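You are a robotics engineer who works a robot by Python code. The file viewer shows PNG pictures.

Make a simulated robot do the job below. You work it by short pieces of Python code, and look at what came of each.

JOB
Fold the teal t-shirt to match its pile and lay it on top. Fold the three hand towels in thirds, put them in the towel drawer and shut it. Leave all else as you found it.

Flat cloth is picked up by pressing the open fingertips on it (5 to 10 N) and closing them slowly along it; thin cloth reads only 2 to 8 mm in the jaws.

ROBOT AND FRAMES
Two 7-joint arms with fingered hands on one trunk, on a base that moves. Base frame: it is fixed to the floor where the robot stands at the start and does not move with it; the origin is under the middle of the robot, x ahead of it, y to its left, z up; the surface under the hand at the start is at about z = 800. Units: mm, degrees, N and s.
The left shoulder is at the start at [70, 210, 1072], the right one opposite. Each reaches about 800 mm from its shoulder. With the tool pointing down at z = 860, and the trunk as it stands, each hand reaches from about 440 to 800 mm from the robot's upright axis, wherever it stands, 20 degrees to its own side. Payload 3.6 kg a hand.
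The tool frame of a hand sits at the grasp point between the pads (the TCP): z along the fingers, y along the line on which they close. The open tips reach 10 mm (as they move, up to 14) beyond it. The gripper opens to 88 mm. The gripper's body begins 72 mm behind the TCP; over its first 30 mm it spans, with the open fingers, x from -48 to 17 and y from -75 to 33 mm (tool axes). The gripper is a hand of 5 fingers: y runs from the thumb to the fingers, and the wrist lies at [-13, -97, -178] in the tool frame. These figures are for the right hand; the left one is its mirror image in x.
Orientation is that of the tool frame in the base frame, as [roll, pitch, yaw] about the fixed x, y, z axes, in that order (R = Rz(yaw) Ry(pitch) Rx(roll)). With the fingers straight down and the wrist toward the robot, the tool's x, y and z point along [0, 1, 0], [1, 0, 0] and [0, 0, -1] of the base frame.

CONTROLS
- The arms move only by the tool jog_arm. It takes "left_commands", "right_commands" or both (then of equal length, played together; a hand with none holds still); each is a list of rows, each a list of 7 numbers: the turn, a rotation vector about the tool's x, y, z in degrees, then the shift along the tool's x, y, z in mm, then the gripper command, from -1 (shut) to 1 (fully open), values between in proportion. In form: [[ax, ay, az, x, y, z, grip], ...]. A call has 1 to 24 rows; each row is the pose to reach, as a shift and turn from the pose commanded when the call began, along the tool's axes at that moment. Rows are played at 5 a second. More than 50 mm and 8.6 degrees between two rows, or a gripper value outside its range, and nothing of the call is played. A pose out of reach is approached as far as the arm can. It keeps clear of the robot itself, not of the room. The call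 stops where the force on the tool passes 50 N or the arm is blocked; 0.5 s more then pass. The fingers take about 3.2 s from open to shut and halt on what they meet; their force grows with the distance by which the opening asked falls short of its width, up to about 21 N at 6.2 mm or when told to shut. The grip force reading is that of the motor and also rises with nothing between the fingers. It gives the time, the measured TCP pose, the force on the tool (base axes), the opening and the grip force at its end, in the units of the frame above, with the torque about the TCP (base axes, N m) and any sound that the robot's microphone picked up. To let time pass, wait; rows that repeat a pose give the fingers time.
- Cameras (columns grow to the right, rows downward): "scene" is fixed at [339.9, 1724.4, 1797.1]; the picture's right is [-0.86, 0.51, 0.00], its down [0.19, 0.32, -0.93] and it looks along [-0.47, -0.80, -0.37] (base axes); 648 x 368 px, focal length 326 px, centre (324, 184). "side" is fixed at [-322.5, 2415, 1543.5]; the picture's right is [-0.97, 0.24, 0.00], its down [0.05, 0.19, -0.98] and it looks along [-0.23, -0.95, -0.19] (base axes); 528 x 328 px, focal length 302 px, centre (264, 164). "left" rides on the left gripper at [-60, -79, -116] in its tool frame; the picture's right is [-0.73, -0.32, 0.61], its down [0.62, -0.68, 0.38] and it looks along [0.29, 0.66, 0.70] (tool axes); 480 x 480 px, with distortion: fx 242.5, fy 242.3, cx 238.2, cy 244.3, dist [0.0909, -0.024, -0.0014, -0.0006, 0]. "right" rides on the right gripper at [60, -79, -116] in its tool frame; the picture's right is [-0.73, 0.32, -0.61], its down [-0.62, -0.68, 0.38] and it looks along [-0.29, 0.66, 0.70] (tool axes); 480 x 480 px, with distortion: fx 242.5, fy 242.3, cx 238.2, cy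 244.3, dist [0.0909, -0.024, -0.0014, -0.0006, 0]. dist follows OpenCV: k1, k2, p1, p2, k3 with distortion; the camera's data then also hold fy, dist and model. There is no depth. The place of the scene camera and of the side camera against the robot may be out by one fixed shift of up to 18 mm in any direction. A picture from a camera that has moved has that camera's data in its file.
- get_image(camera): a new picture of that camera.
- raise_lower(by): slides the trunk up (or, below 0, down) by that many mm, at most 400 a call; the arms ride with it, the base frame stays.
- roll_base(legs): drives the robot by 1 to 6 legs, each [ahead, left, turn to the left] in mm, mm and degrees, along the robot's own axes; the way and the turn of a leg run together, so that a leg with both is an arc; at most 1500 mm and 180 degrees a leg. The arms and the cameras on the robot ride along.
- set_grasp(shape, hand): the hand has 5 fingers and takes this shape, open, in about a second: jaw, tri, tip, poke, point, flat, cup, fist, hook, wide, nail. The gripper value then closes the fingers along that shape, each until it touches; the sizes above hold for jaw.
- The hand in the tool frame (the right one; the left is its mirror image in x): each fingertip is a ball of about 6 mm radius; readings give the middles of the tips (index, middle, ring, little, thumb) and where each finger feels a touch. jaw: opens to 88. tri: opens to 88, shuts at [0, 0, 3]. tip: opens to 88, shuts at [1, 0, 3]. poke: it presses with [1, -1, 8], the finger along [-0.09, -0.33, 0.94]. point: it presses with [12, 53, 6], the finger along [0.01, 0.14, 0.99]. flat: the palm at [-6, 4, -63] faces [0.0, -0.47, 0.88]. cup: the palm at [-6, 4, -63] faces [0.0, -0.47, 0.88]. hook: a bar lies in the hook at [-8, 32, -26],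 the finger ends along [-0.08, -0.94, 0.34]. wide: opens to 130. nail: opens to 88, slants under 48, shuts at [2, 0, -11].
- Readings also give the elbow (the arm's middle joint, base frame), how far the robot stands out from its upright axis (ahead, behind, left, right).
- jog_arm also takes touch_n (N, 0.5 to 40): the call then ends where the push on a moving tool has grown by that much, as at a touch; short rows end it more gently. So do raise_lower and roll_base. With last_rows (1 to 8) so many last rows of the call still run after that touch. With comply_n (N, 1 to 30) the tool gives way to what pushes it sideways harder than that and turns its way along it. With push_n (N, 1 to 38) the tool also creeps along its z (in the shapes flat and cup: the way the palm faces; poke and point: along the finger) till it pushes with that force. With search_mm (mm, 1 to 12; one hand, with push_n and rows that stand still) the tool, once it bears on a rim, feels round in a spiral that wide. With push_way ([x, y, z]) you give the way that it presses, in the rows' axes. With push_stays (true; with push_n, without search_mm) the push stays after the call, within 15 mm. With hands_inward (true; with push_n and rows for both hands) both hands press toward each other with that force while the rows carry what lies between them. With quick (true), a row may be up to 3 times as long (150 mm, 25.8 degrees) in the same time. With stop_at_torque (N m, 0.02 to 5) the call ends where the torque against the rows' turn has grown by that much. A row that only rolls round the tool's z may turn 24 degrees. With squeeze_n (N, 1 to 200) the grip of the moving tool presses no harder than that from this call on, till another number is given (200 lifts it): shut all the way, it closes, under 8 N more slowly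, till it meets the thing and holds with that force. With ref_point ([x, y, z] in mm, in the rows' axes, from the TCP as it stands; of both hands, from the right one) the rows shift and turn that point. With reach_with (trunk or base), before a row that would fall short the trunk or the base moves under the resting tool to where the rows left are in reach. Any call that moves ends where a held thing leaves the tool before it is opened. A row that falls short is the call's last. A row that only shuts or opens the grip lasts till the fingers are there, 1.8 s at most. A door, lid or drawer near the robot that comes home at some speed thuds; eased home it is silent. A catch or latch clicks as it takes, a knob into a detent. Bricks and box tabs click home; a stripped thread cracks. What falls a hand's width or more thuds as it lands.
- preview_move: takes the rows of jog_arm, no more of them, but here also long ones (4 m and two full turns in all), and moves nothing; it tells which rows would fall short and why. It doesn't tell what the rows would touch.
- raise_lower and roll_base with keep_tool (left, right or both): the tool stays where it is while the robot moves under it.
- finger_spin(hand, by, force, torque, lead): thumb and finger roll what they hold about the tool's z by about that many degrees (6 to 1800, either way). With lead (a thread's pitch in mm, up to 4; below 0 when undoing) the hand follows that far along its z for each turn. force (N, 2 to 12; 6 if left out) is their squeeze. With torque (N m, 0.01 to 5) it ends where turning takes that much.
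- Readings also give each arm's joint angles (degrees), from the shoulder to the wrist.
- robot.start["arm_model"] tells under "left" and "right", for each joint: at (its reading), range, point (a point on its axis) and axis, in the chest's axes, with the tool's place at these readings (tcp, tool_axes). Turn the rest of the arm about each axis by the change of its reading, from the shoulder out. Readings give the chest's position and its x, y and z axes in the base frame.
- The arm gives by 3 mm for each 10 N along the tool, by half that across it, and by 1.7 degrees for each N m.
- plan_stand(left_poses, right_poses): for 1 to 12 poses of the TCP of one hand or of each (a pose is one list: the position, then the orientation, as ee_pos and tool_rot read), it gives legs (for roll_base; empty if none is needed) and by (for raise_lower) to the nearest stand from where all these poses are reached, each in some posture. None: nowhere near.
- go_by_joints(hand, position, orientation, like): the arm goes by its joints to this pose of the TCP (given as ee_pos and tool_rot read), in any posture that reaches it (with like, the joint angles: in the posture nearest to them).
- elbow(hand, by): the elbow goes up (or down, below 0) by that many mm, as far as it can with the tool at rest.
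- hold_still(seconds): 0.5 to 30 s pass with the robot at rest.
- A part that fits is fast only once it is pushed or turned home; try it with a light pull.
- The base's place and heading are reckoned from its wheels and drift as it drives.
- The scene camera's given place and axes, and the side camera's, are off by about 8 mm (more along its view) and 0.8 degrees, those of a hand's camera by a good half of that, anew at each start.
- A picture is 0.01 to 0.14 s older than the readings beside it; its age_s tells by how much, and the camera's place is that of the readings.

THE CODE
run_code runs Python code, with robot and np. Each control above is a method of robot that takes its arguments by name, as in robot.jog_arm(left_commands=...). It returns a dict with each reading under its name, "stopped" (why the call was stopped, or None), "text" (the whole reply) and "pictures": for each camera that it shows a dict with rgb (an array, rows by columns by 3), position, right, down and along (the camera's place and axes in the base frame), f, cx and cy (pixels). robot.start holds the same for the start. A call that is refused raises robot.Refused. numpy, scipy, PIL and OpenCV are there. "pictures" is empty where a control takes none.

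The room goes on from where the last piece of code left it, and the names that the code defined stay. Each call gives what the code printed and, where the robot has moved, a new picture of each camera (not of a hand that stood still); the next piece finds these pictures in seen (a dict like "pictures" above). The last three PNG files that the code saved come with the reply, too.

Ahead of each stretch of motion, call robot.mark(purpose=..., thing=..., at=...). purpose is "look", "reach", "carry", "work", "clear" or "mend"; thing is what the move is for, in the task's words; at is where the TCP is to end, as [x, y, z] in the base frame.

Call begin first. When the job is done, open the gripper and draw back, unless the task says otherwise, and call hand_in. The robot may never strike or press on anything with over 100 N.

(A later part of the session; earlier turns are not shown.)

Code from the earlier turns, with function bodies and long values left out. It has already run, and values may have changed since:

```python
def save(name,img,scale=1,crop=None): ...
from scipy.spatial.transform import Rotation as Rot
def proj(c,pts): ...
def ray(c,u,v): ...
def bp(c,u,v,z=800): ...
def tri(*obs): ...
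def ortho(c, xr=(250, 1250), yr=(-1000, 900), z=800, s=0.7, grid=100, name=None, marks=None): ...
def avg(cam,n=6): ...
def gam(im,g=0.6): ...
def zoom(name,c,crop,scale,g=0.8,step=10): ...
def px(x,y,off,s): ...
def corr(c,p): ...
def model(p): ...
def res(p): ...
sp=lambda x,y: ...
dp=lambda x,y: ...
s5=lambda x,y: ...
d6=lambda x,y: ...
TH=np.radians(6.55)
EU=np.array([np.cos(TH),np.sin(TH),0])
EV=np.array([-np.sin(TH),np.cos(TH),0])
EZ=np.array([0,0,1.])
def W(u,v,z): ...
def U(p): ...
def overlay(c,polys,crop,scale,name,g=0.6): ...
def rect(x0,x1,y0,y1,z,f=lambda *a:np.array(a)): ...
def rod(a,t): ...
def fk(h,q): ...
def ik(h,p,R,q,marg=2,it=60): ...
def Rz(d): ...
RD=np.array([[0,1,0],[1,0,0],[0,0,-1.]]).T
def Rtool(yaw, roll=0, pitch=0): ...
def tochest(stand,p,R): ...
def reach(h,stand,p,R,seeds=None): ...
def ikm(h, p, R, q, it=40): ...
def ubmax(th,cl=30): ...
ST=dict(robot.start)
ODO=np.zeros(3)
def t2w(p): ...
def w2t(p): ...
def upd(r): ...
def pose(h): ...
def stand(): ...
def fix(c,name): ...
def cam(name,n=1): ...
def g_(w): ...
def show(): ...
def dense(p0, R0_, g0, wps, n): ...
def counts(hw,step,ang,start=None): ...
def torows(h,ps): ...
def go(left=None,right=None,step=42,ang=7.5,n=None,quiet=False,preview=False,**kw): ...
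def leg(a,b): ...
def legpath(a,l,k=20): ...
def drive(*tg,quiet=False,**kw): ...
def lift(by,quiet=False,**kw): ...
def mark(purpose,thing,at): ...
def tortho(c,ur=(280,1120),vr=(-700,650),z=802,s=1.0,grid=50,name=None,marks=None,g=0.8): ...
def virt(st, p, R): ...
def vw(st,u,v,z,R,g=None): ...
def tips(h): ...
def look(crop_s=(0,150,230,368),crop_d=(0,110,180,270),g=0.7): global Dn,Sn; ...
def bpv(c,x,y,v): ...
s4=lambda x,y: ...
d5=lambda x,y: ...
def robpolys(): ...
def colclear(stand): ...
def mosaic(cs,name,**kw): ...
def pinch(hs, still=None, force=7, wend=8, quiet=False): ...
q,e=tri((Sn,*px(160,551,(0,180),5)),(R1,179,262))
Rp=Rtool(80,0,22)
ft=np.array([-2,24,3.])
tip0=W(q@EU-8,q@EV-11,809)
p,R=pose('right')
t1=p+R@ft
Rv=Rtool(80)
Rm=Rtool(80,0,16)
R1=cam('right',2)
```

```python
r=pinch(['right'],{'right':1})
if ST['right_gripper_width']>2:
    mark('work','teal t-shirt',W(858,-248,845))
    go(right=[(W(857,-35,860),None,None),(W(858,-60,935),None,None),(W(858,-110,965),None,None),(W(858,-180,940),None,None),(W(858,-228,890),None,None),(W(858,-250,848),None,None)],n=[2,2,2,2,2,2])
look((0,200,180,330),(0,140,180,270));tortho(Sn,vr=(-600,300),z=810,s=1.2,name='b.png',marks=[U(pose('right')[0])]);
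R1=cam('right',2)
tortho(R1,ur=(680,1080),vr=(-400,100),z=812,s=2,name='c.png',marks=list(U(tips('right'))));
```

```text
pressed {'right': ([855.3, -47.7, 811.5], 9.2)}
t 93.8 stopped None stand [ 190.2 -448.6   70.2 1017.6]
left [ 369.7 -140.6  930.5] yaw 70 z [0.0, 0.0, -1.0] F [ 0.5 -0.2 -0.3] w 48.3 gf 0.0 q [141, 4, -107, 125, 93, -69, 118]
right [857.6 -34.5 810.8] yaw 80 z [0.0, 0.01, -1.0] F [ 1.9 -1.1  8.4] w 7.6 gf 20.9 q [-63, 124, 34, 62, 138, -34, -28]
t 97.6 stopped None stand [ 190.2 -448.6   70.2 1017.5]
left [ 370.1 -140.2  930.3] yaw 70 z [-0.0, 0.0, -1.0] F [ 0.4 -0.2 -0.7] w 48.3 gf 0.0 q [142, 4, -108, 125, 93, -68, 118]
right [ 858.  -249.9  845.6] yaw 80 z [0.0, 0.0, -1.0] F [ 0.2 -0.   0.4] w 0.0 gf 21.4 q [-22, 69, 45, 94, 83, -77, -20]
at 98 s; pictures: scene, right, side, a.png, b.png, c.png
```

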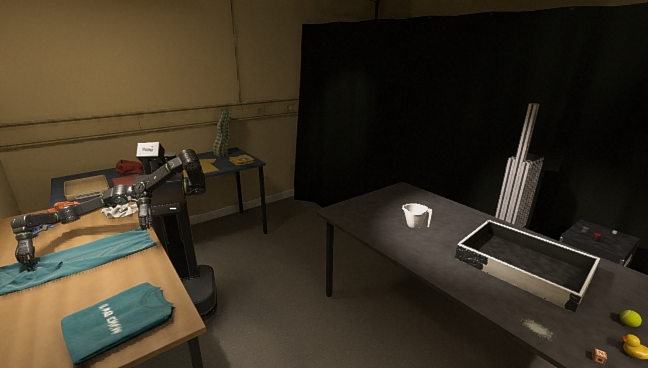

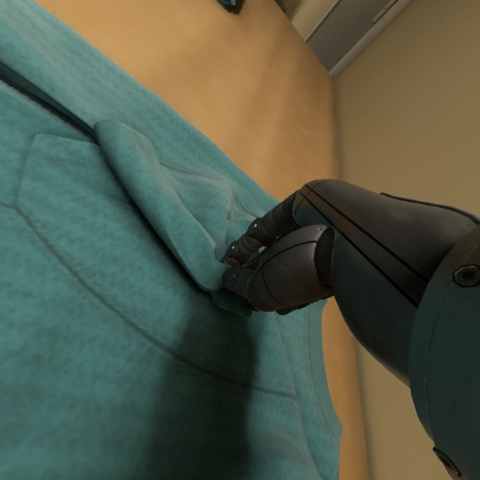

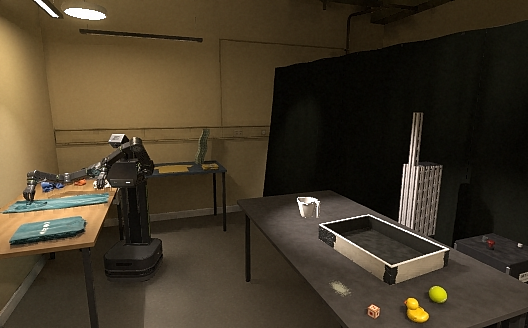

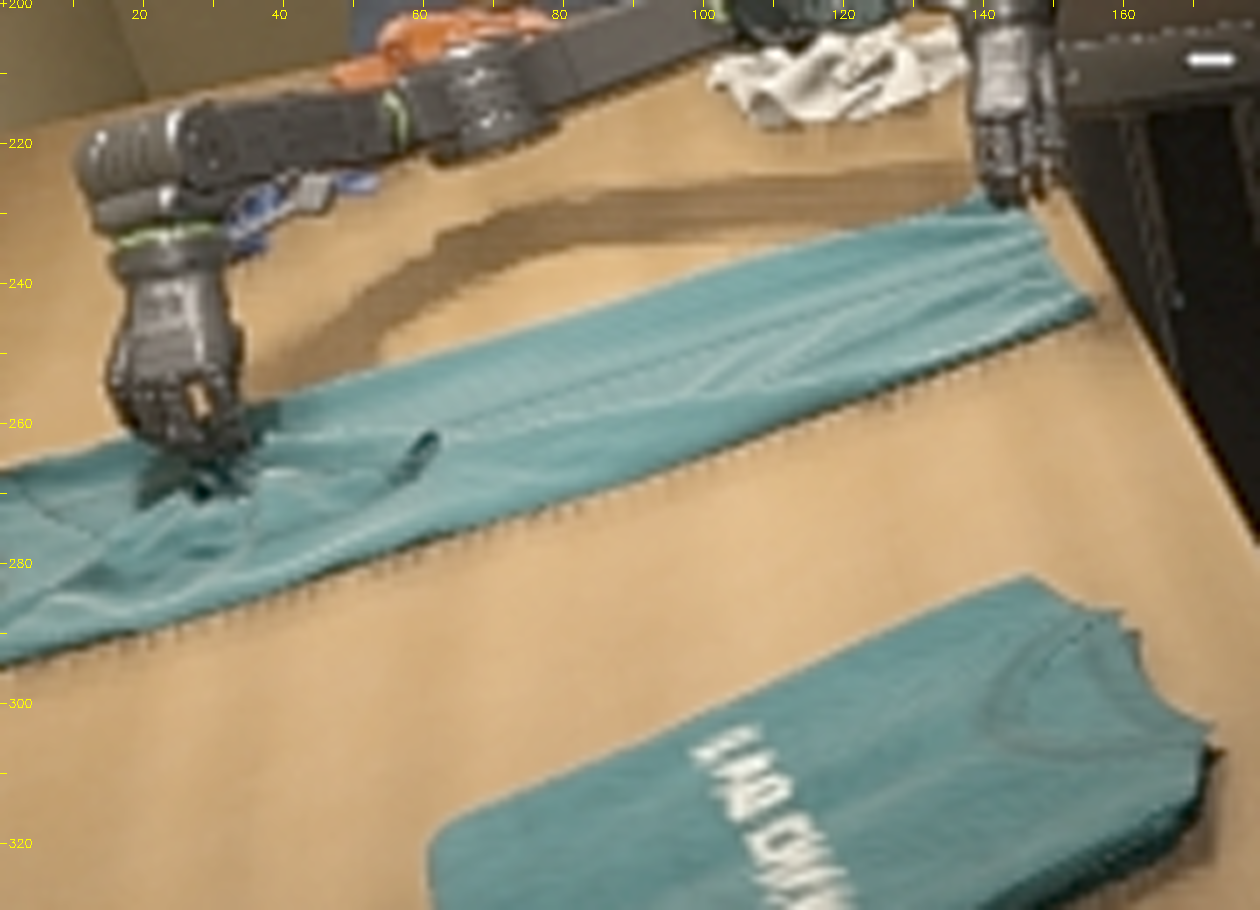

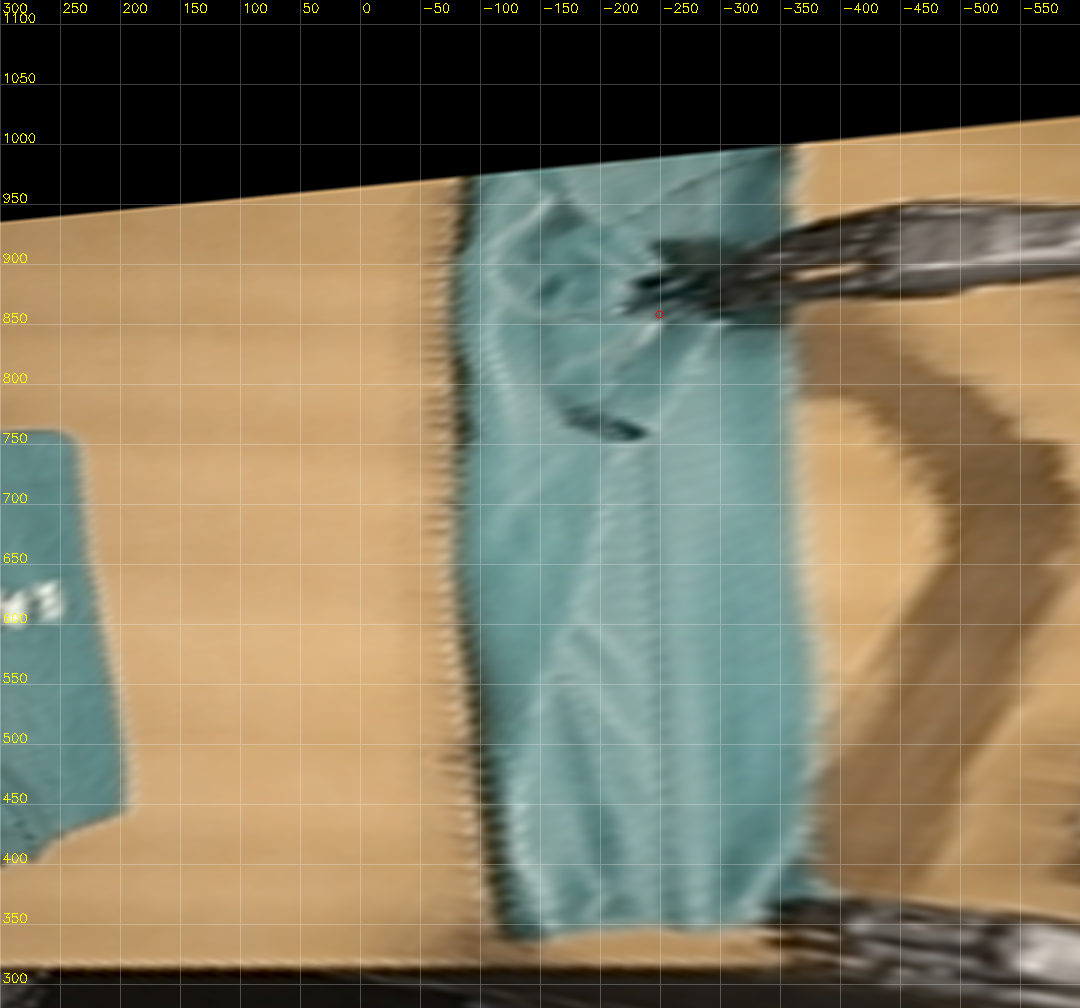

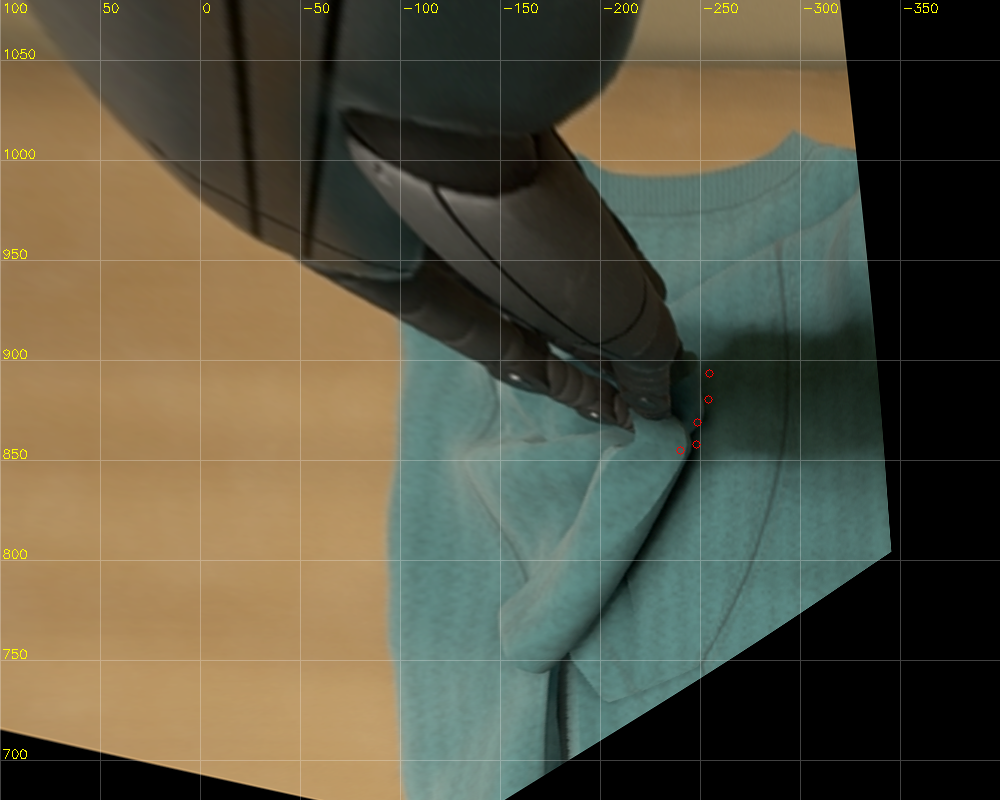

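```python
go(right=[(W(860,-272,842),None,None),(None,None,g_(36))],n=[2,1],quiet=True)
mark('clear','teal t-shirt',W(860,-310,950))
go(right=[(W(860,-285,875),None,g_(48)),(W(850,-300,960),Rtool(62),g_(60))],n=[2,3])
look((0,200,180,330),(0,140,180,270));tortho(Sn,vr=(-600,300),z=810,s=1.2,name='a.png');
R1=cam('right',2);L1=cam('left',2)
tortho(R1,ur=(600,1080),vr=(-450,50),z=808,s=2,name='c.png');save('b.png',gam(L1['rgb'],0.7),2)
```

```text
t 100.8 stopped None stand [ 190.2 -448.6   70.2 1017.3]
left [ 370.2 -140.   930.4] yaw 70 z [-0.0, 0.0, -1.0] F [ 0.4 -0.4 -0.2] w 48.3 gf 0.1 q [142, 4, -108, 125, 93, -68, 118]
right [ 850.7 -297.5  952.6] yaw 63 z [0.0, 0.0, -1.0] F [ 0.3 -0.4 -0.4] w 57.9 gf 0.2 q [-68, 73, 96, 102, 88, -81, 1]
at 101 s; pictures: scene, right, side, a.png, c.png, b.png
```

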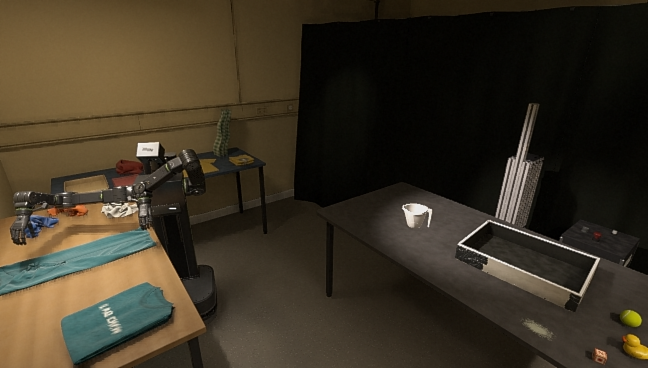

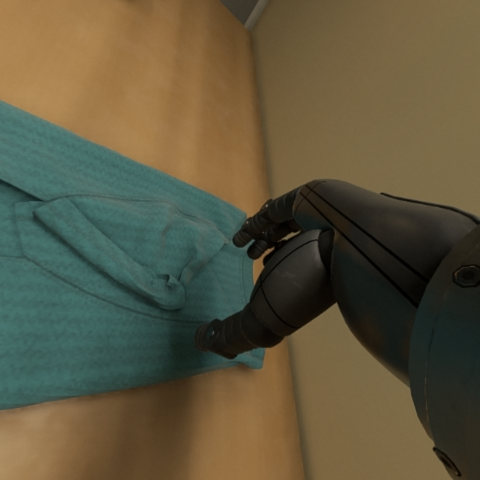

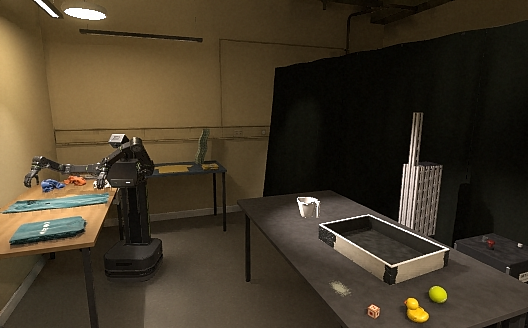

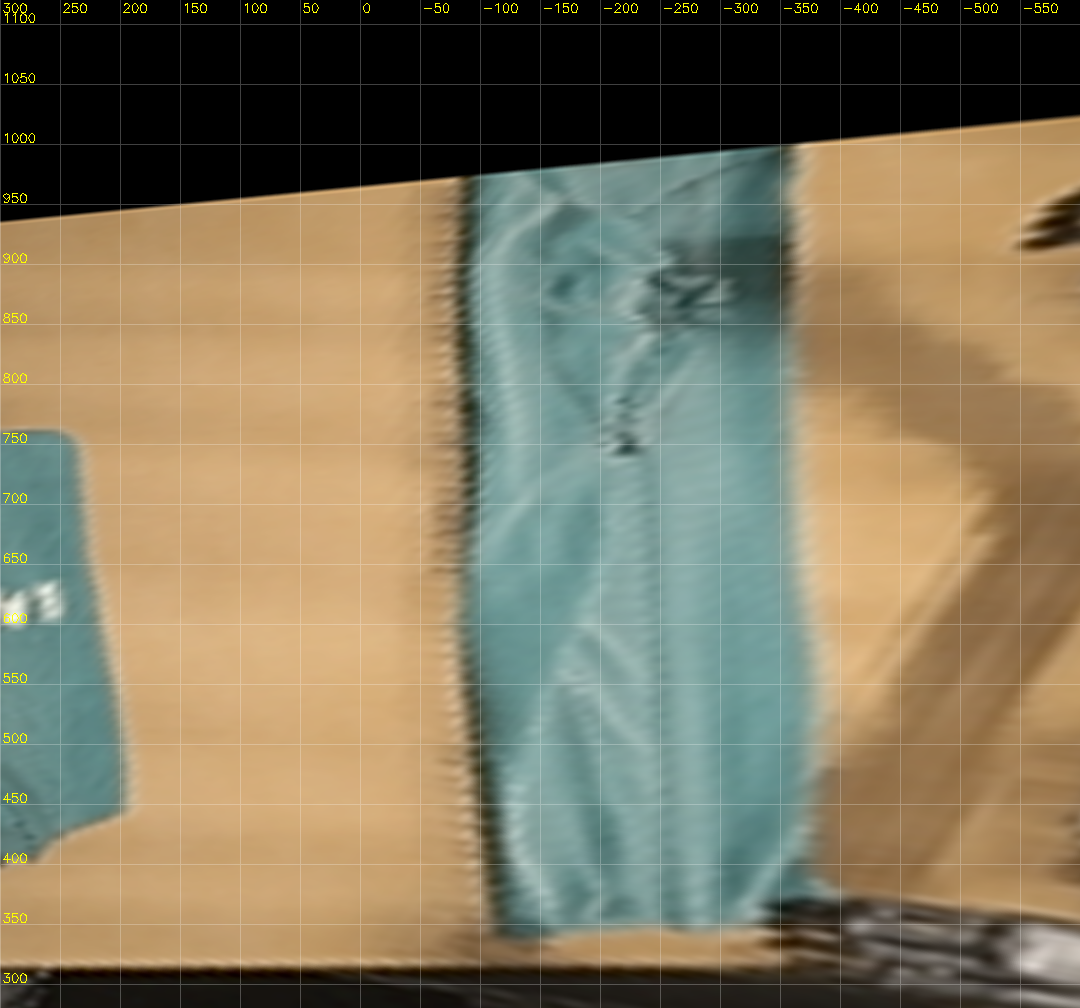

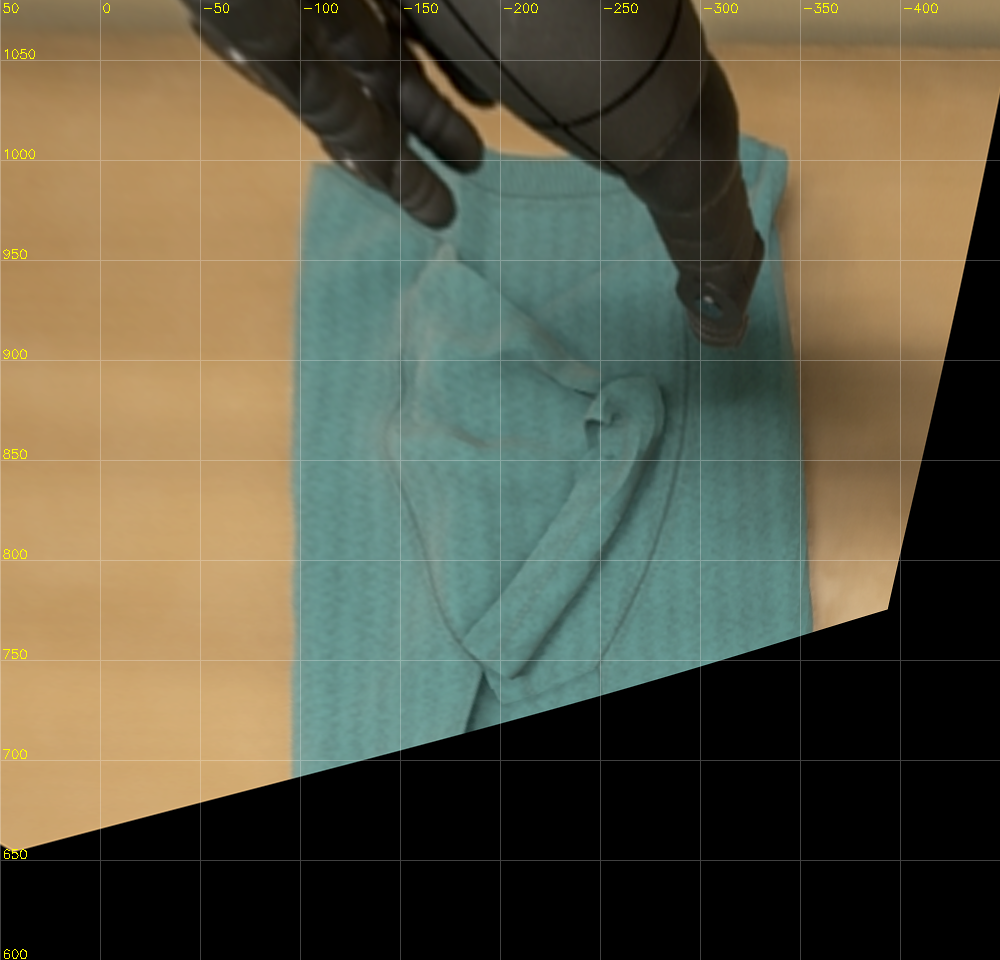

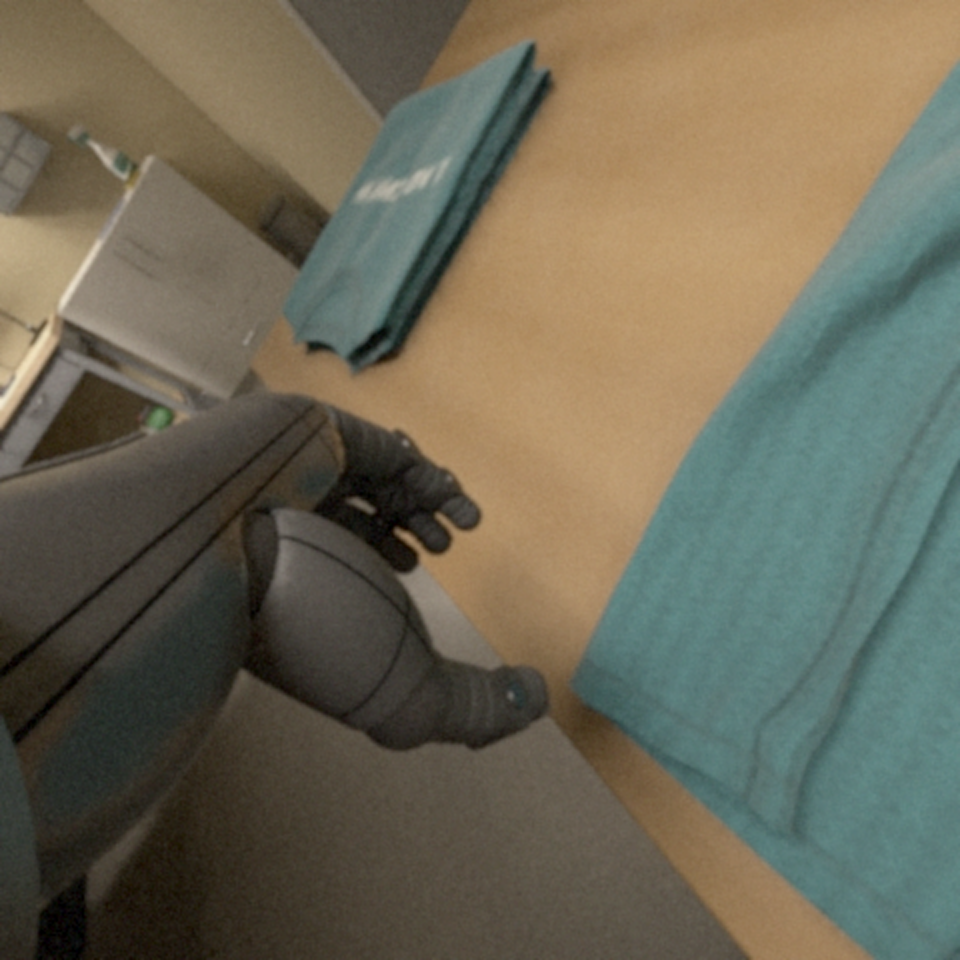

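```python
st5=(278,-222,0,1017);st6=(10,-232,0,1017);s=stand()
print(leg(s,st5),[colclear(a) for a in legpath(s,leg(s,st5),6)])
go(left=[vw(st5,800,-128,930,Rtool(0)),vw(st5,990,-128,860,Rtool(0)),vw(st5,990,-128,808,Rtool(0)),vw(st5,700,-128,1095,Rtool(0,0,-15)),vw(st6,700,-128,1095,Rtool(0,0,-15)),vw(st6,378,-140,835,Rtool(0))],
   right=[vw(st5,850,-420,930,Rtool(0)),vw(st5,990,-315,860,Rtool(0)),vw(st5,990,-315,808,Rtool(0)),vw(st5,700,-325,1095,Rtool(0,0,-15)),vw(st6,700,-325,1095,Rtool(0,0,-15)),vw(st6,378,-340,835,Rtool(0))],n=[5,3,1,5,3,5],preview=True);
```

```text
[215.26684139327716, 143.8188898865723, -70.15] [(37, 81), (63, 136), (83, 195), (96, 254), (101, 307), (99, 350), (89, 385)]
22 left hand would fall short: row 22 (row 22: joint 4 at its end (1 is at the shoulder); short by 28.0 mm and 1.0 degrees; the last pose is in reach with the trunk moved by -100.0 mm; with reach_with the robot looks for a place from which the rows are in reach)
right hand would fall short: row 7, 8, 9, 10, 11, 16, 17, 18, 22 (row 7: joint 1, 2 at its end (1 is at the shoulder); short by 38.0 mm and 0.0 degrees; the last pose is in reach with the trunk moved by 100.0 mm; with reach_with the robot looks for a place from which the rows are in reach)
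left fingertips at the last pose, as now bent (base frame): [[251.0, -23.0, 831.0], [238.0, -18.0, 832.0], [224.0, -15.0, 835.0], [212.0, -10.0, 845.0], [232.0, -81.0, 833.0]]
right fingertips at the last pose, as now bent (base frame): [[436.0, -62.0, 831.0], [450.0, -65.0, 831.0], [464.0, -68.0, 833.0], [475.0, -72.0, 844.0], [425.0, -134.0, 832.0]]
at 101 s; pictures: scene, side
```

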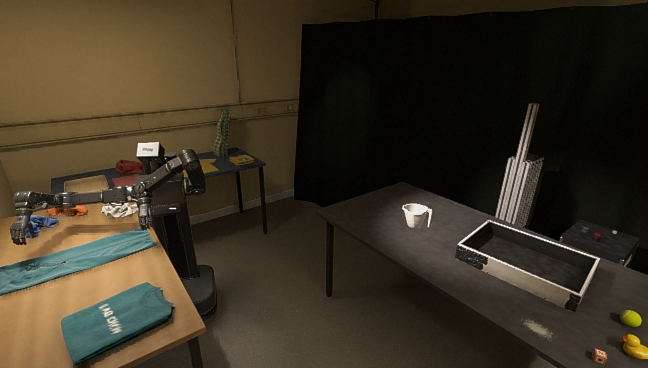

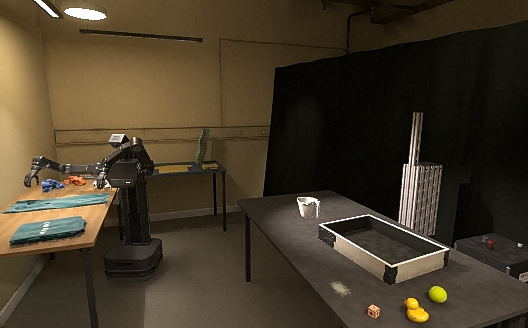

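```python
def chest2w(p):
    s=stand();return W(s[0],s[1],s[3])+np.asarray(p)@Rz(s[2]+np.degrees(TH)).T
def simj(h,q1,k=10):
    q0=np.array(ST[h+'_joint angles'])
    for s in np.linspace(0,1,k+1):
        p,R,P_,X=fk(h,q0+(q1-q0)*s);print(round(s,1),'tcp',U(chest2w(p)).round(),'elbow',U(chest2w(P_[3])).round(),'wrist',U(chest2w(P_[5])).round())
def family(h,p,R,q,k=60,st=4):
    out=[]
    q,e=ik(h,p,R,q,marg=0.5)
    if e>2:return out
    for sg in(1,-1):
        qq=q.copy();n0=None
        for i in range(k):
            pp,RR,P_,X=fk(h,qq);J=np.vstack([np.cross(X,pp-P_).T,200*X.T]);n=np.linalg.svd(J)[2][-1]
            n=n*sg*np.sign(n[0]) if n0 is None else n*np.sign(n@n0);n0=n
            q2,e=ik(h,p,R,qq+n*st,marg=0.5,it=10)
            if e>2 or np.abs(q2-qq).max()<0.3:break
            qq=q2;out.append(qq)
    return [q]+out
pc=np.array([470,-430,-20.]);Rc_=RD
F=family('right',pc,Rc_,[112,100,-84,102,88,-70,1],st=8)
for q in sorted(F,key=lambda q:q[1])[::3]:print(q.round(),fk('right',q)[2][3].round())
```

```text
[ 168.   81. -146.  104.   92.  -73.   20.] [ 105. -509.   60.]
[ 156.   83. -133.  104.   90.  -76.   20.] [ 110. -510.   48.]
[ 140.   84. -115.  104.   89.  -78.   20.] [ 115. -511.   38.]
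[124.  84. -97. 104.  87. -80.  19.] [ 118. -511.   31.]
at 101 s; pictures: none, as the robot has not moved
```

```python
q1=np.array([140.,84,-115,104,89,-78,20]);simj('right',q1)
```

```text
0.0 tcp [ 844. -301.  956.] elbow [ 673. -613.  997.] wrist [ 810. -393. 1133.]
0.1 tcp [ 825. -265.  933.] elbow [ 682. -593.  973.] wrist [ 811. -368. 1108.]
0.2 tcp [ 801. -225.  924.] elbow [ 691. -567.  960.] wrist [ 804. -333. 1096.]
0.3 tcp [ 776. -188.  925.] elbow [ 700. -540.  959.] wrist [ 790. -298. 1095.]
0.4 tcp [ 753. -158.  934.] elbow [ 707. -516.  967.] wrist [ 773. -267. 1104.]
0.5 tcp [ 736. -137.  947.] elbow [ 712. -499.  982.] wrist [ 755. -244. 1119.]
0.6 tcp [ 726. -126.  961.] elbow [ 715. -489. 1001.] wrist [ 740. -230. 1135.]
0.7 tcp [ 725. -124.  974.] elbow [ 716. -487. 1021.] wrist [ 730. -225. 1150.]
0.8 tcp [ 730. -129.  985.] elbow [ 715. -492. 1038.] wrist [ 726. -227. 1162.]
0.9 tcp [ 740. -139.  992.] elbow [ 712. -502. 1049.] wrist [ 727. -236. 1170.]
1.0 tcp [ 751. -152.  996.] elbow [ 710. -514. 1055.] wrist [ 732. -247. 1174.]
at 101 s; pictures: none, as the robot has not moved
```

```python
def byj(h,p,R,like=None,quiet=False):
    kw=dict(hand=h,position=[float(x) for x in w2t(p)],orientation=[float(x) for x in Rot.from_matrix(Rz(-ODO[2])@R).as_euler('xyz',degrees=True)])
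    if like is not None:kw['like']=[float(x) for x in like]
    r=upd(robot.go_by_joints(**kw))
    if not quiet:show()
    return r
mark('reach','teal t-shirt',W(990,-315,860))
s=stand();r=byj('right',chest2w(pc),Rtool(s[2]),q1)
if not r['stopped']:
    drive(st5[:3])
    st6=(-15,-232,0,1017)
    s=tuple(stand())
    go(left=[vw(s,850,-128,920,Rtool(0)),vw(s,990,-128,860,Rtool(0)),vw(s,990,-128,808,Rtool(0)),vw(s,700,-128,1095,Rtool(0,0,-15)),vw(st6,700,-128,1095,Rtool(0,0,-15)),vw(st6,378,-140,835,Rtool(0))],
       right=[vw(s,900,-400,930,Rtool(0)),vw(s,990,-315,860,Rtool(0)),vw(s,990,-315,808,Rtool(0)),vw(s,700,-325,1095,Rtool(0,0,-15)),vw(st6,700,-325,1095,Rtool(0,0,-15)),vw(st6,378,-340,835,Rtool(0))],n=[5,3,1,5,3,5],preview=True);
```

```text
t 105.8 stopped None stand [ 190.2 -448.6   70.2 1017.6]
left [ 370.2 -140.2  930.2] yaw 70 z [-0.0, 0.0, -1.0] F [ 0.   0.1 -0.6] w 48.3 gf 0.2 q [142, 4, -108, 125, 93, -68, 118]
right [ 754.5 -152.3  997. ] yaw 70 z [0.0, 0.0, -1.0] F [-0.1  0.3  0. ] w 57.9 gf 0.1 q [138, 85, -112, 105, 88, -80, 20]
t 109.4 stopped None stand [ 284.  -218.6   -0.1 1017.6]
left [ 632.  -284.4  930.4] yaw -0 z [0.0, 0.0, -1.0] F [-0.5 -0.6 -0.1] w 48.3 gf 0.1 q [142, 4, -108, 125, 93, -68, 118]
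right [ 748.9 -650.7  997.4] yaw -0 z [-0.0, 0.0, -1.0] F [-0.1  0.   0.6] w 57.9 gf 0.1 q [138, 85, -112, 105, 88, -80, 20]
22 every row is in reach
left fingertips at the last pose, as now bent (base frame): [[721.0, -57.0, 831.0], [721.0, -43.0, 832.0], [719.0, -29.0, 835.0], [720.0, -16.0, 845.0], [660.0, -59.0, 833.0]]
right fingertips at the last pose, as now bent (base frame): [[749.0, -245.0, 832.0], [750.0, -259.0, 832.0], [752.0, -273.0, 834.0], [752.0, -285.0, 845.0], [677.0, -258.0, 833.0]]
at 109 s; pictures: scene, right, left, side
```

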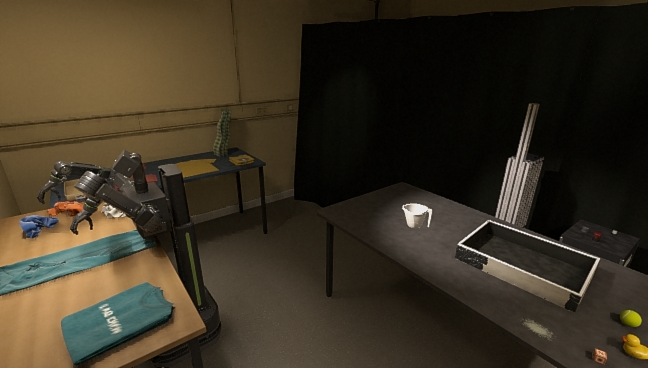

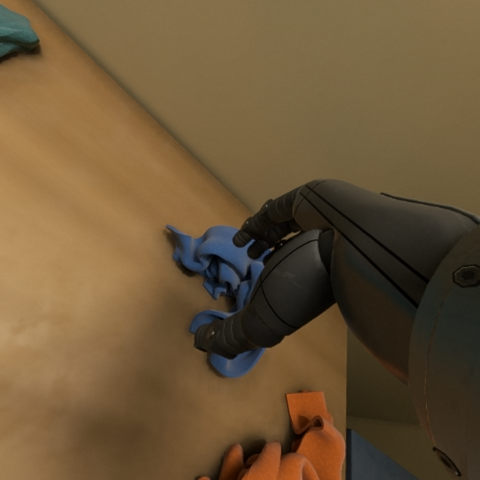

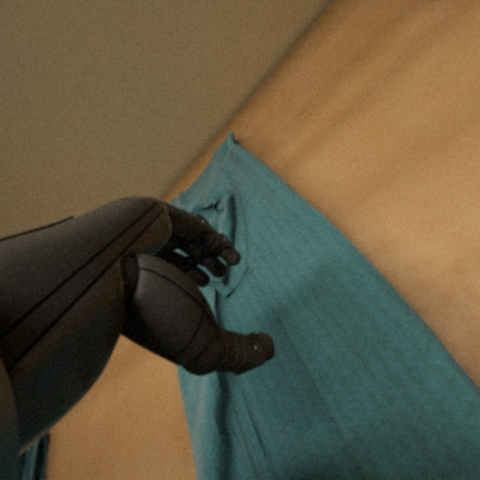

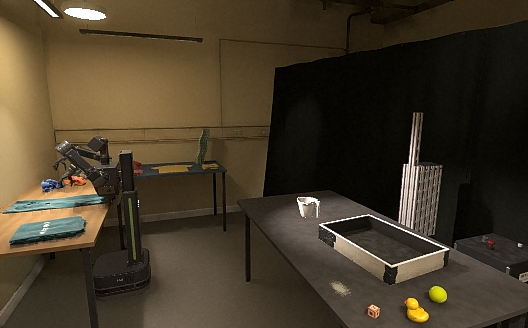

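```python
TW1=cam('right',2)
go(left=[(W(850,-140,920),Rtool(0),g_(48)),(W(965,-128,870),None,None)],right=[(W(900,-420,940),Rtool(0),g_(48)),(W(965,-315,870),None,None)],step=45)
R1=cam('right',2);L1=cam('left',3)
print(U(tips('left')),U(tips('right')))
tortho(R1,ur=(820,1100),vr=(-420,-20),z=806,s=2.5,name='c.png',marks=list(U(tips('right')))+list(U(tips('left'))));tortho(L1,ur=(820,1100),vr=(-420,-20),z=806,s=2.5,name='b.png',marks=list(U(tips('right')))+list(U(tips('left'))));
tortho(TW1,ur=(500,1100),vr=(-1100,-300),z=803,s=1.5,name='a.png');
```

```text
t 113.1 stopped None stand [ 283.9 -218.6   -0.1 1016.9]
left [ 965.4 -128.7  869.5] yaw 0 z [0.0, -0.0, -1.0] F [-0.  -0.3 -0.2] w 48.4 gf 0.1 q [111, 18, -121, 70, 86, -51, 58]
right [ 965.6 -314.7  868.8] yaw -0 z [-0.0, -0.0, -1.0] F [-0.3 -0.3  0.3] w 48.1 gf 0.0 q [106, 20, -113, 70, 80, -56, 57]
[[ 995.4 -133.   865.2]
 [ 995.6 -119.6  866.5]
 [ 995.9 -105.5  869.5]
 [ 998.1  -92.6  879.8]
 [ 934.7 -128.6  866.9]] [[ 995.5 -309.4  865.5]
 [ 995.5 -323.7  865.7]
 [ 996.5 -337.2  867.7]
 [ 997.8 -349.9  878.7]
 [ 934.6 -314.1  866.7]]
at 113 s; pictures: scene, right, left, side, c.png, b.png, a.png
```

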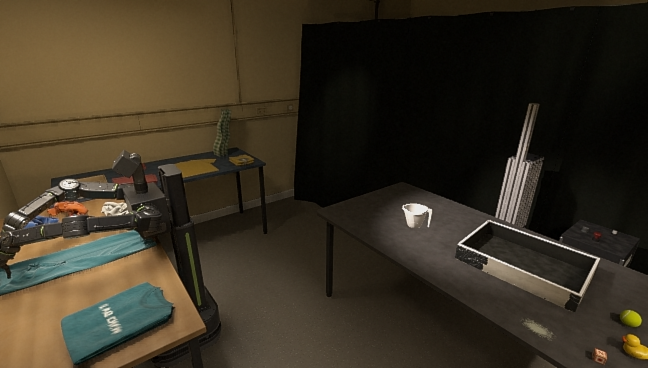

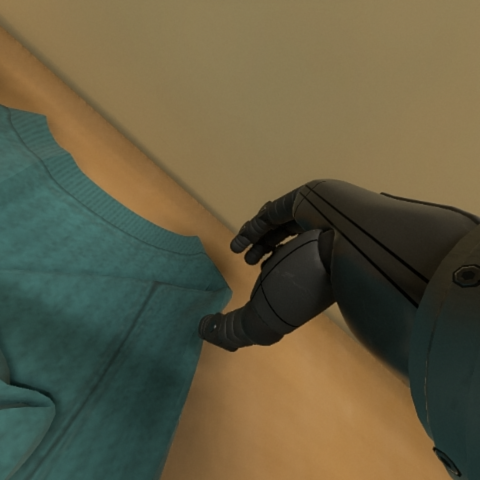

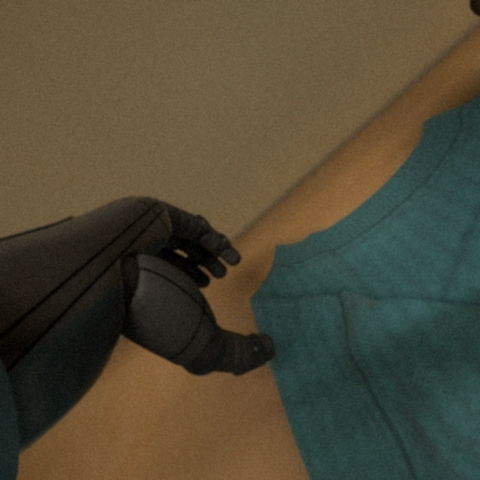

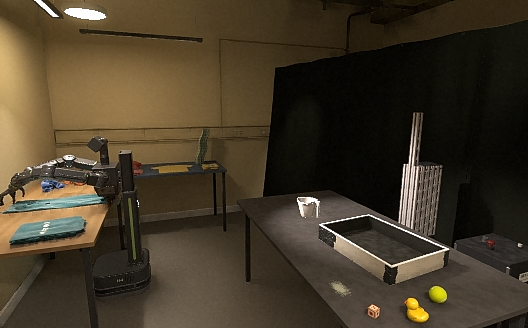

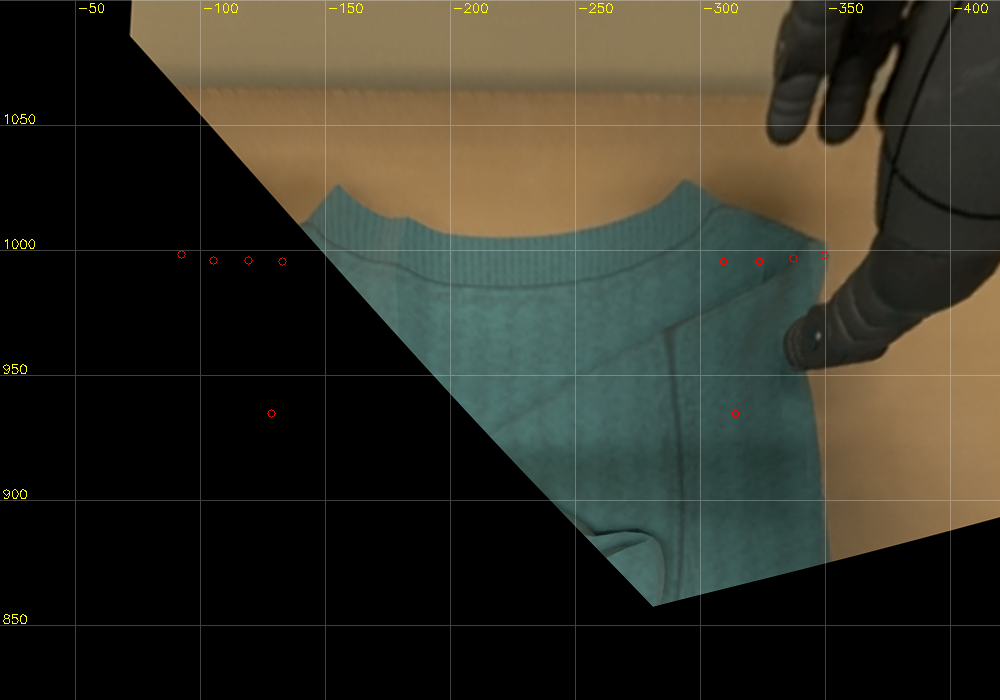

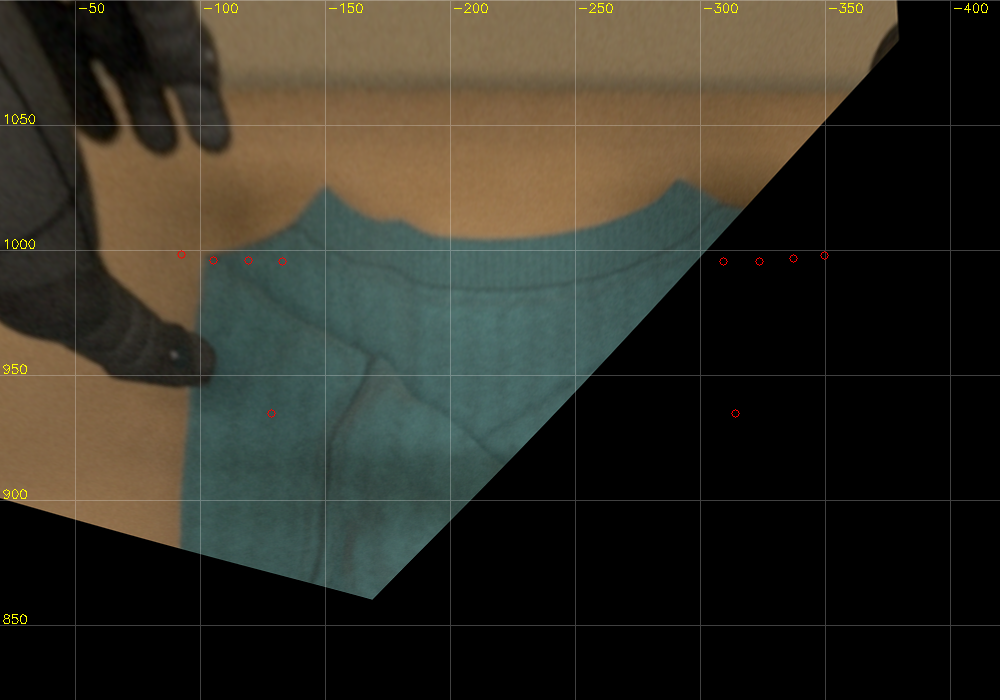

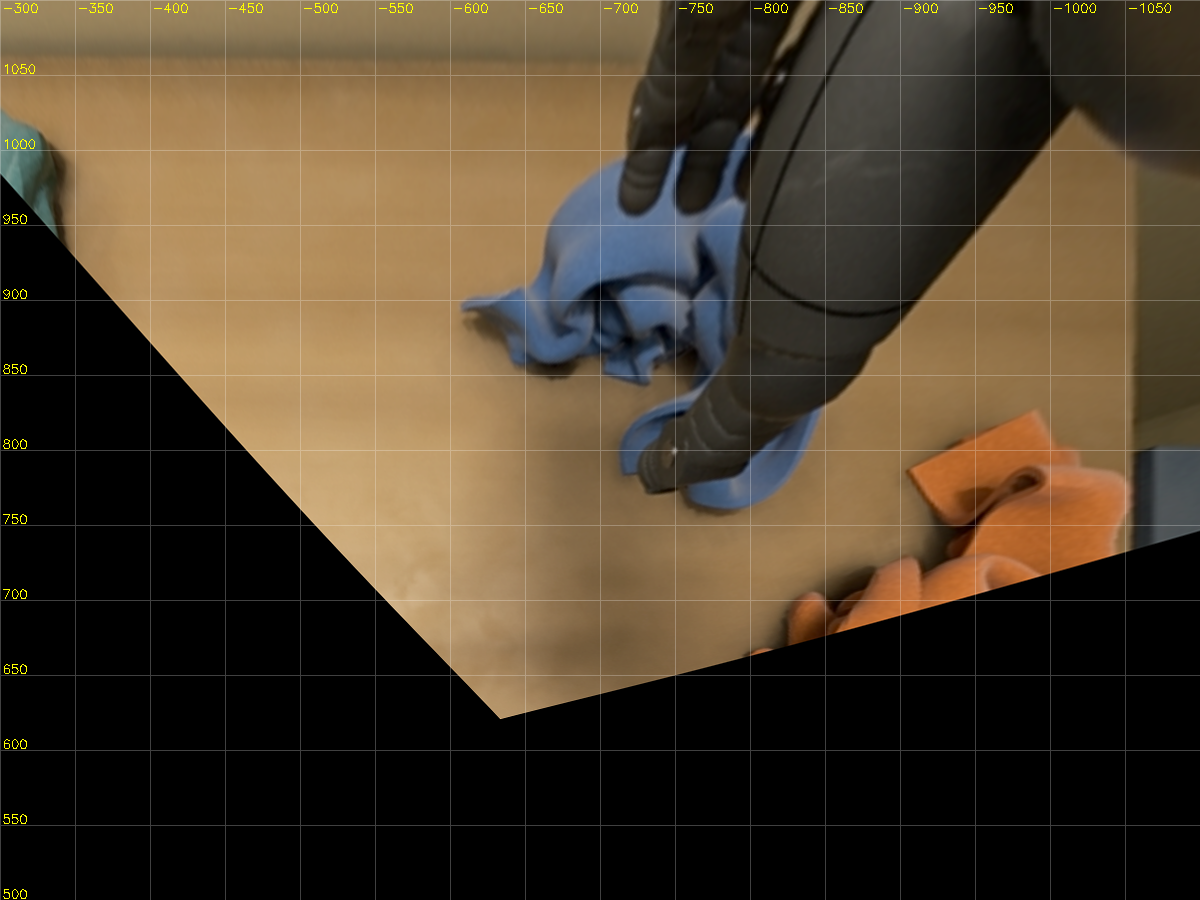

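```python
mark('reach','teal t-shirt',W(985,-322,814))
go(left=[(W(984,-125,840),None,g_(42)),(W(983,-125,820),None,None)],right=[(W(987,-321,840),None,g_(42)),(W(986,-321,820),None,None)],n=[2,2],quiet=True)
mark('work','teal t-shirt',W(970,-322,814))
r=pinch(['left','right'],{'left':-1,'right':-1})
```

```text
pressed {'left': ([982.7, -125.4, 813.1], 1.9), 'right': ([986.1, -321.2, 814.0], 2.1)}
t 118.6 stopped None stand [ 283.9 -218.6   -0.1 1017.8]
left [ 965.8 -125.5  810.6] yaw 0 z [0.01, -0.01, -1.0] F [0.6 1.  7.5] w 11.6 gf 20.8 q [106, 17, -124, 70, 80, -46, 64]
right [ 969.  -321.6  810.1] yaw -0 z [0.01, -0.0, -1.0] F [1.4 0.1 8.3] w 6.4 gf 20.9 q [100, 20, -114, 68, 74, -51, 60]
at 119 s; pictures: scene, right, left, side
```

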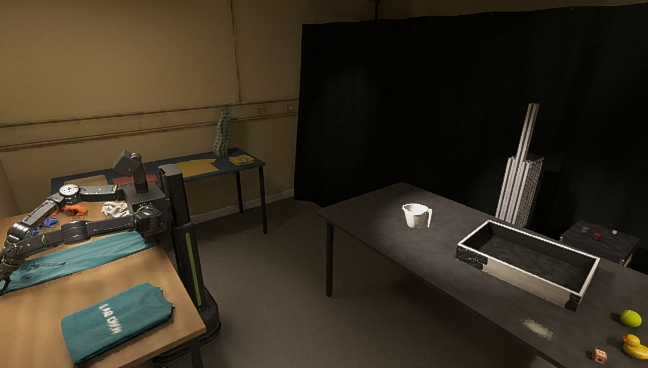

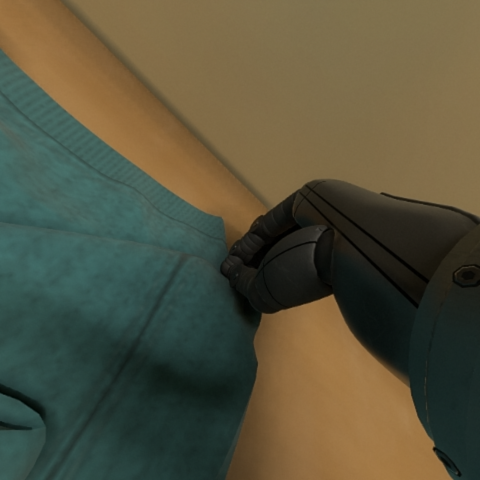

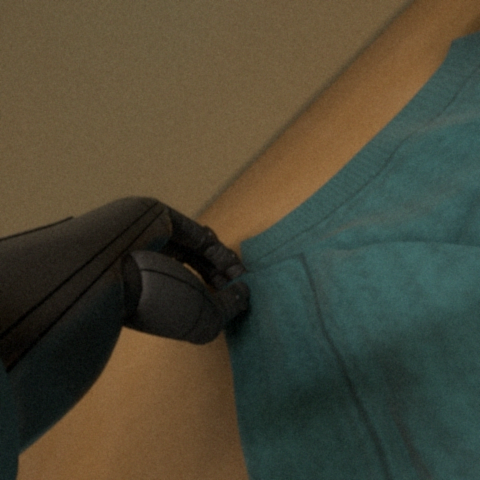

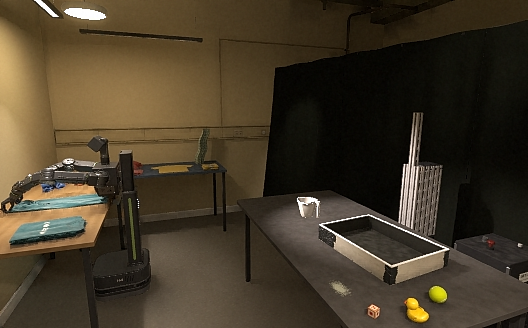

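```python
mark('work','teal t-shirt',W(700,-330,1068))
path=[(962,830,0,0),(925,900,4,-3),(850,990,6,-8),(770,1045,6,-12),(700,1066,6,-15)]
r=go(left=[(W(u,-125+sp,z),Rtool(0,0,pt),None) for u,z,sp,pt in path],right=[(W(u+2,-322-sp,z),Rtool(0,0,pt),None) for u,z,sp,pt in path],n=[2,2,3,3,2])
look((0,150,200,330),(0,110,180,270))
```

```text
t 120.3 stopped stopped in row 5 (right hand): the held thing left the tool; the commanded pose is now the measured one stand [ 283.9 -218.6   -0.1 1017.5]
left [ 917.6 -120.5  905.4] yaw -0 z [0.05, 0.01, -1.0] F [ 0.4 -0.2 -0.4] w 9.1 gf 21.2 q [120, 25, -123, 88, 80, -53, 70]
right [ 920.  -325.8  904.7] yaw 0 z [0.05, -0.0, -1.0] F [-0.3  0.3  0. ] w 0.0 gf 2.9 q [113, 28, -113, 88, 74, -59, 66]
at 121 s; pictures: scene, right, left, side, a.png, b.png
```

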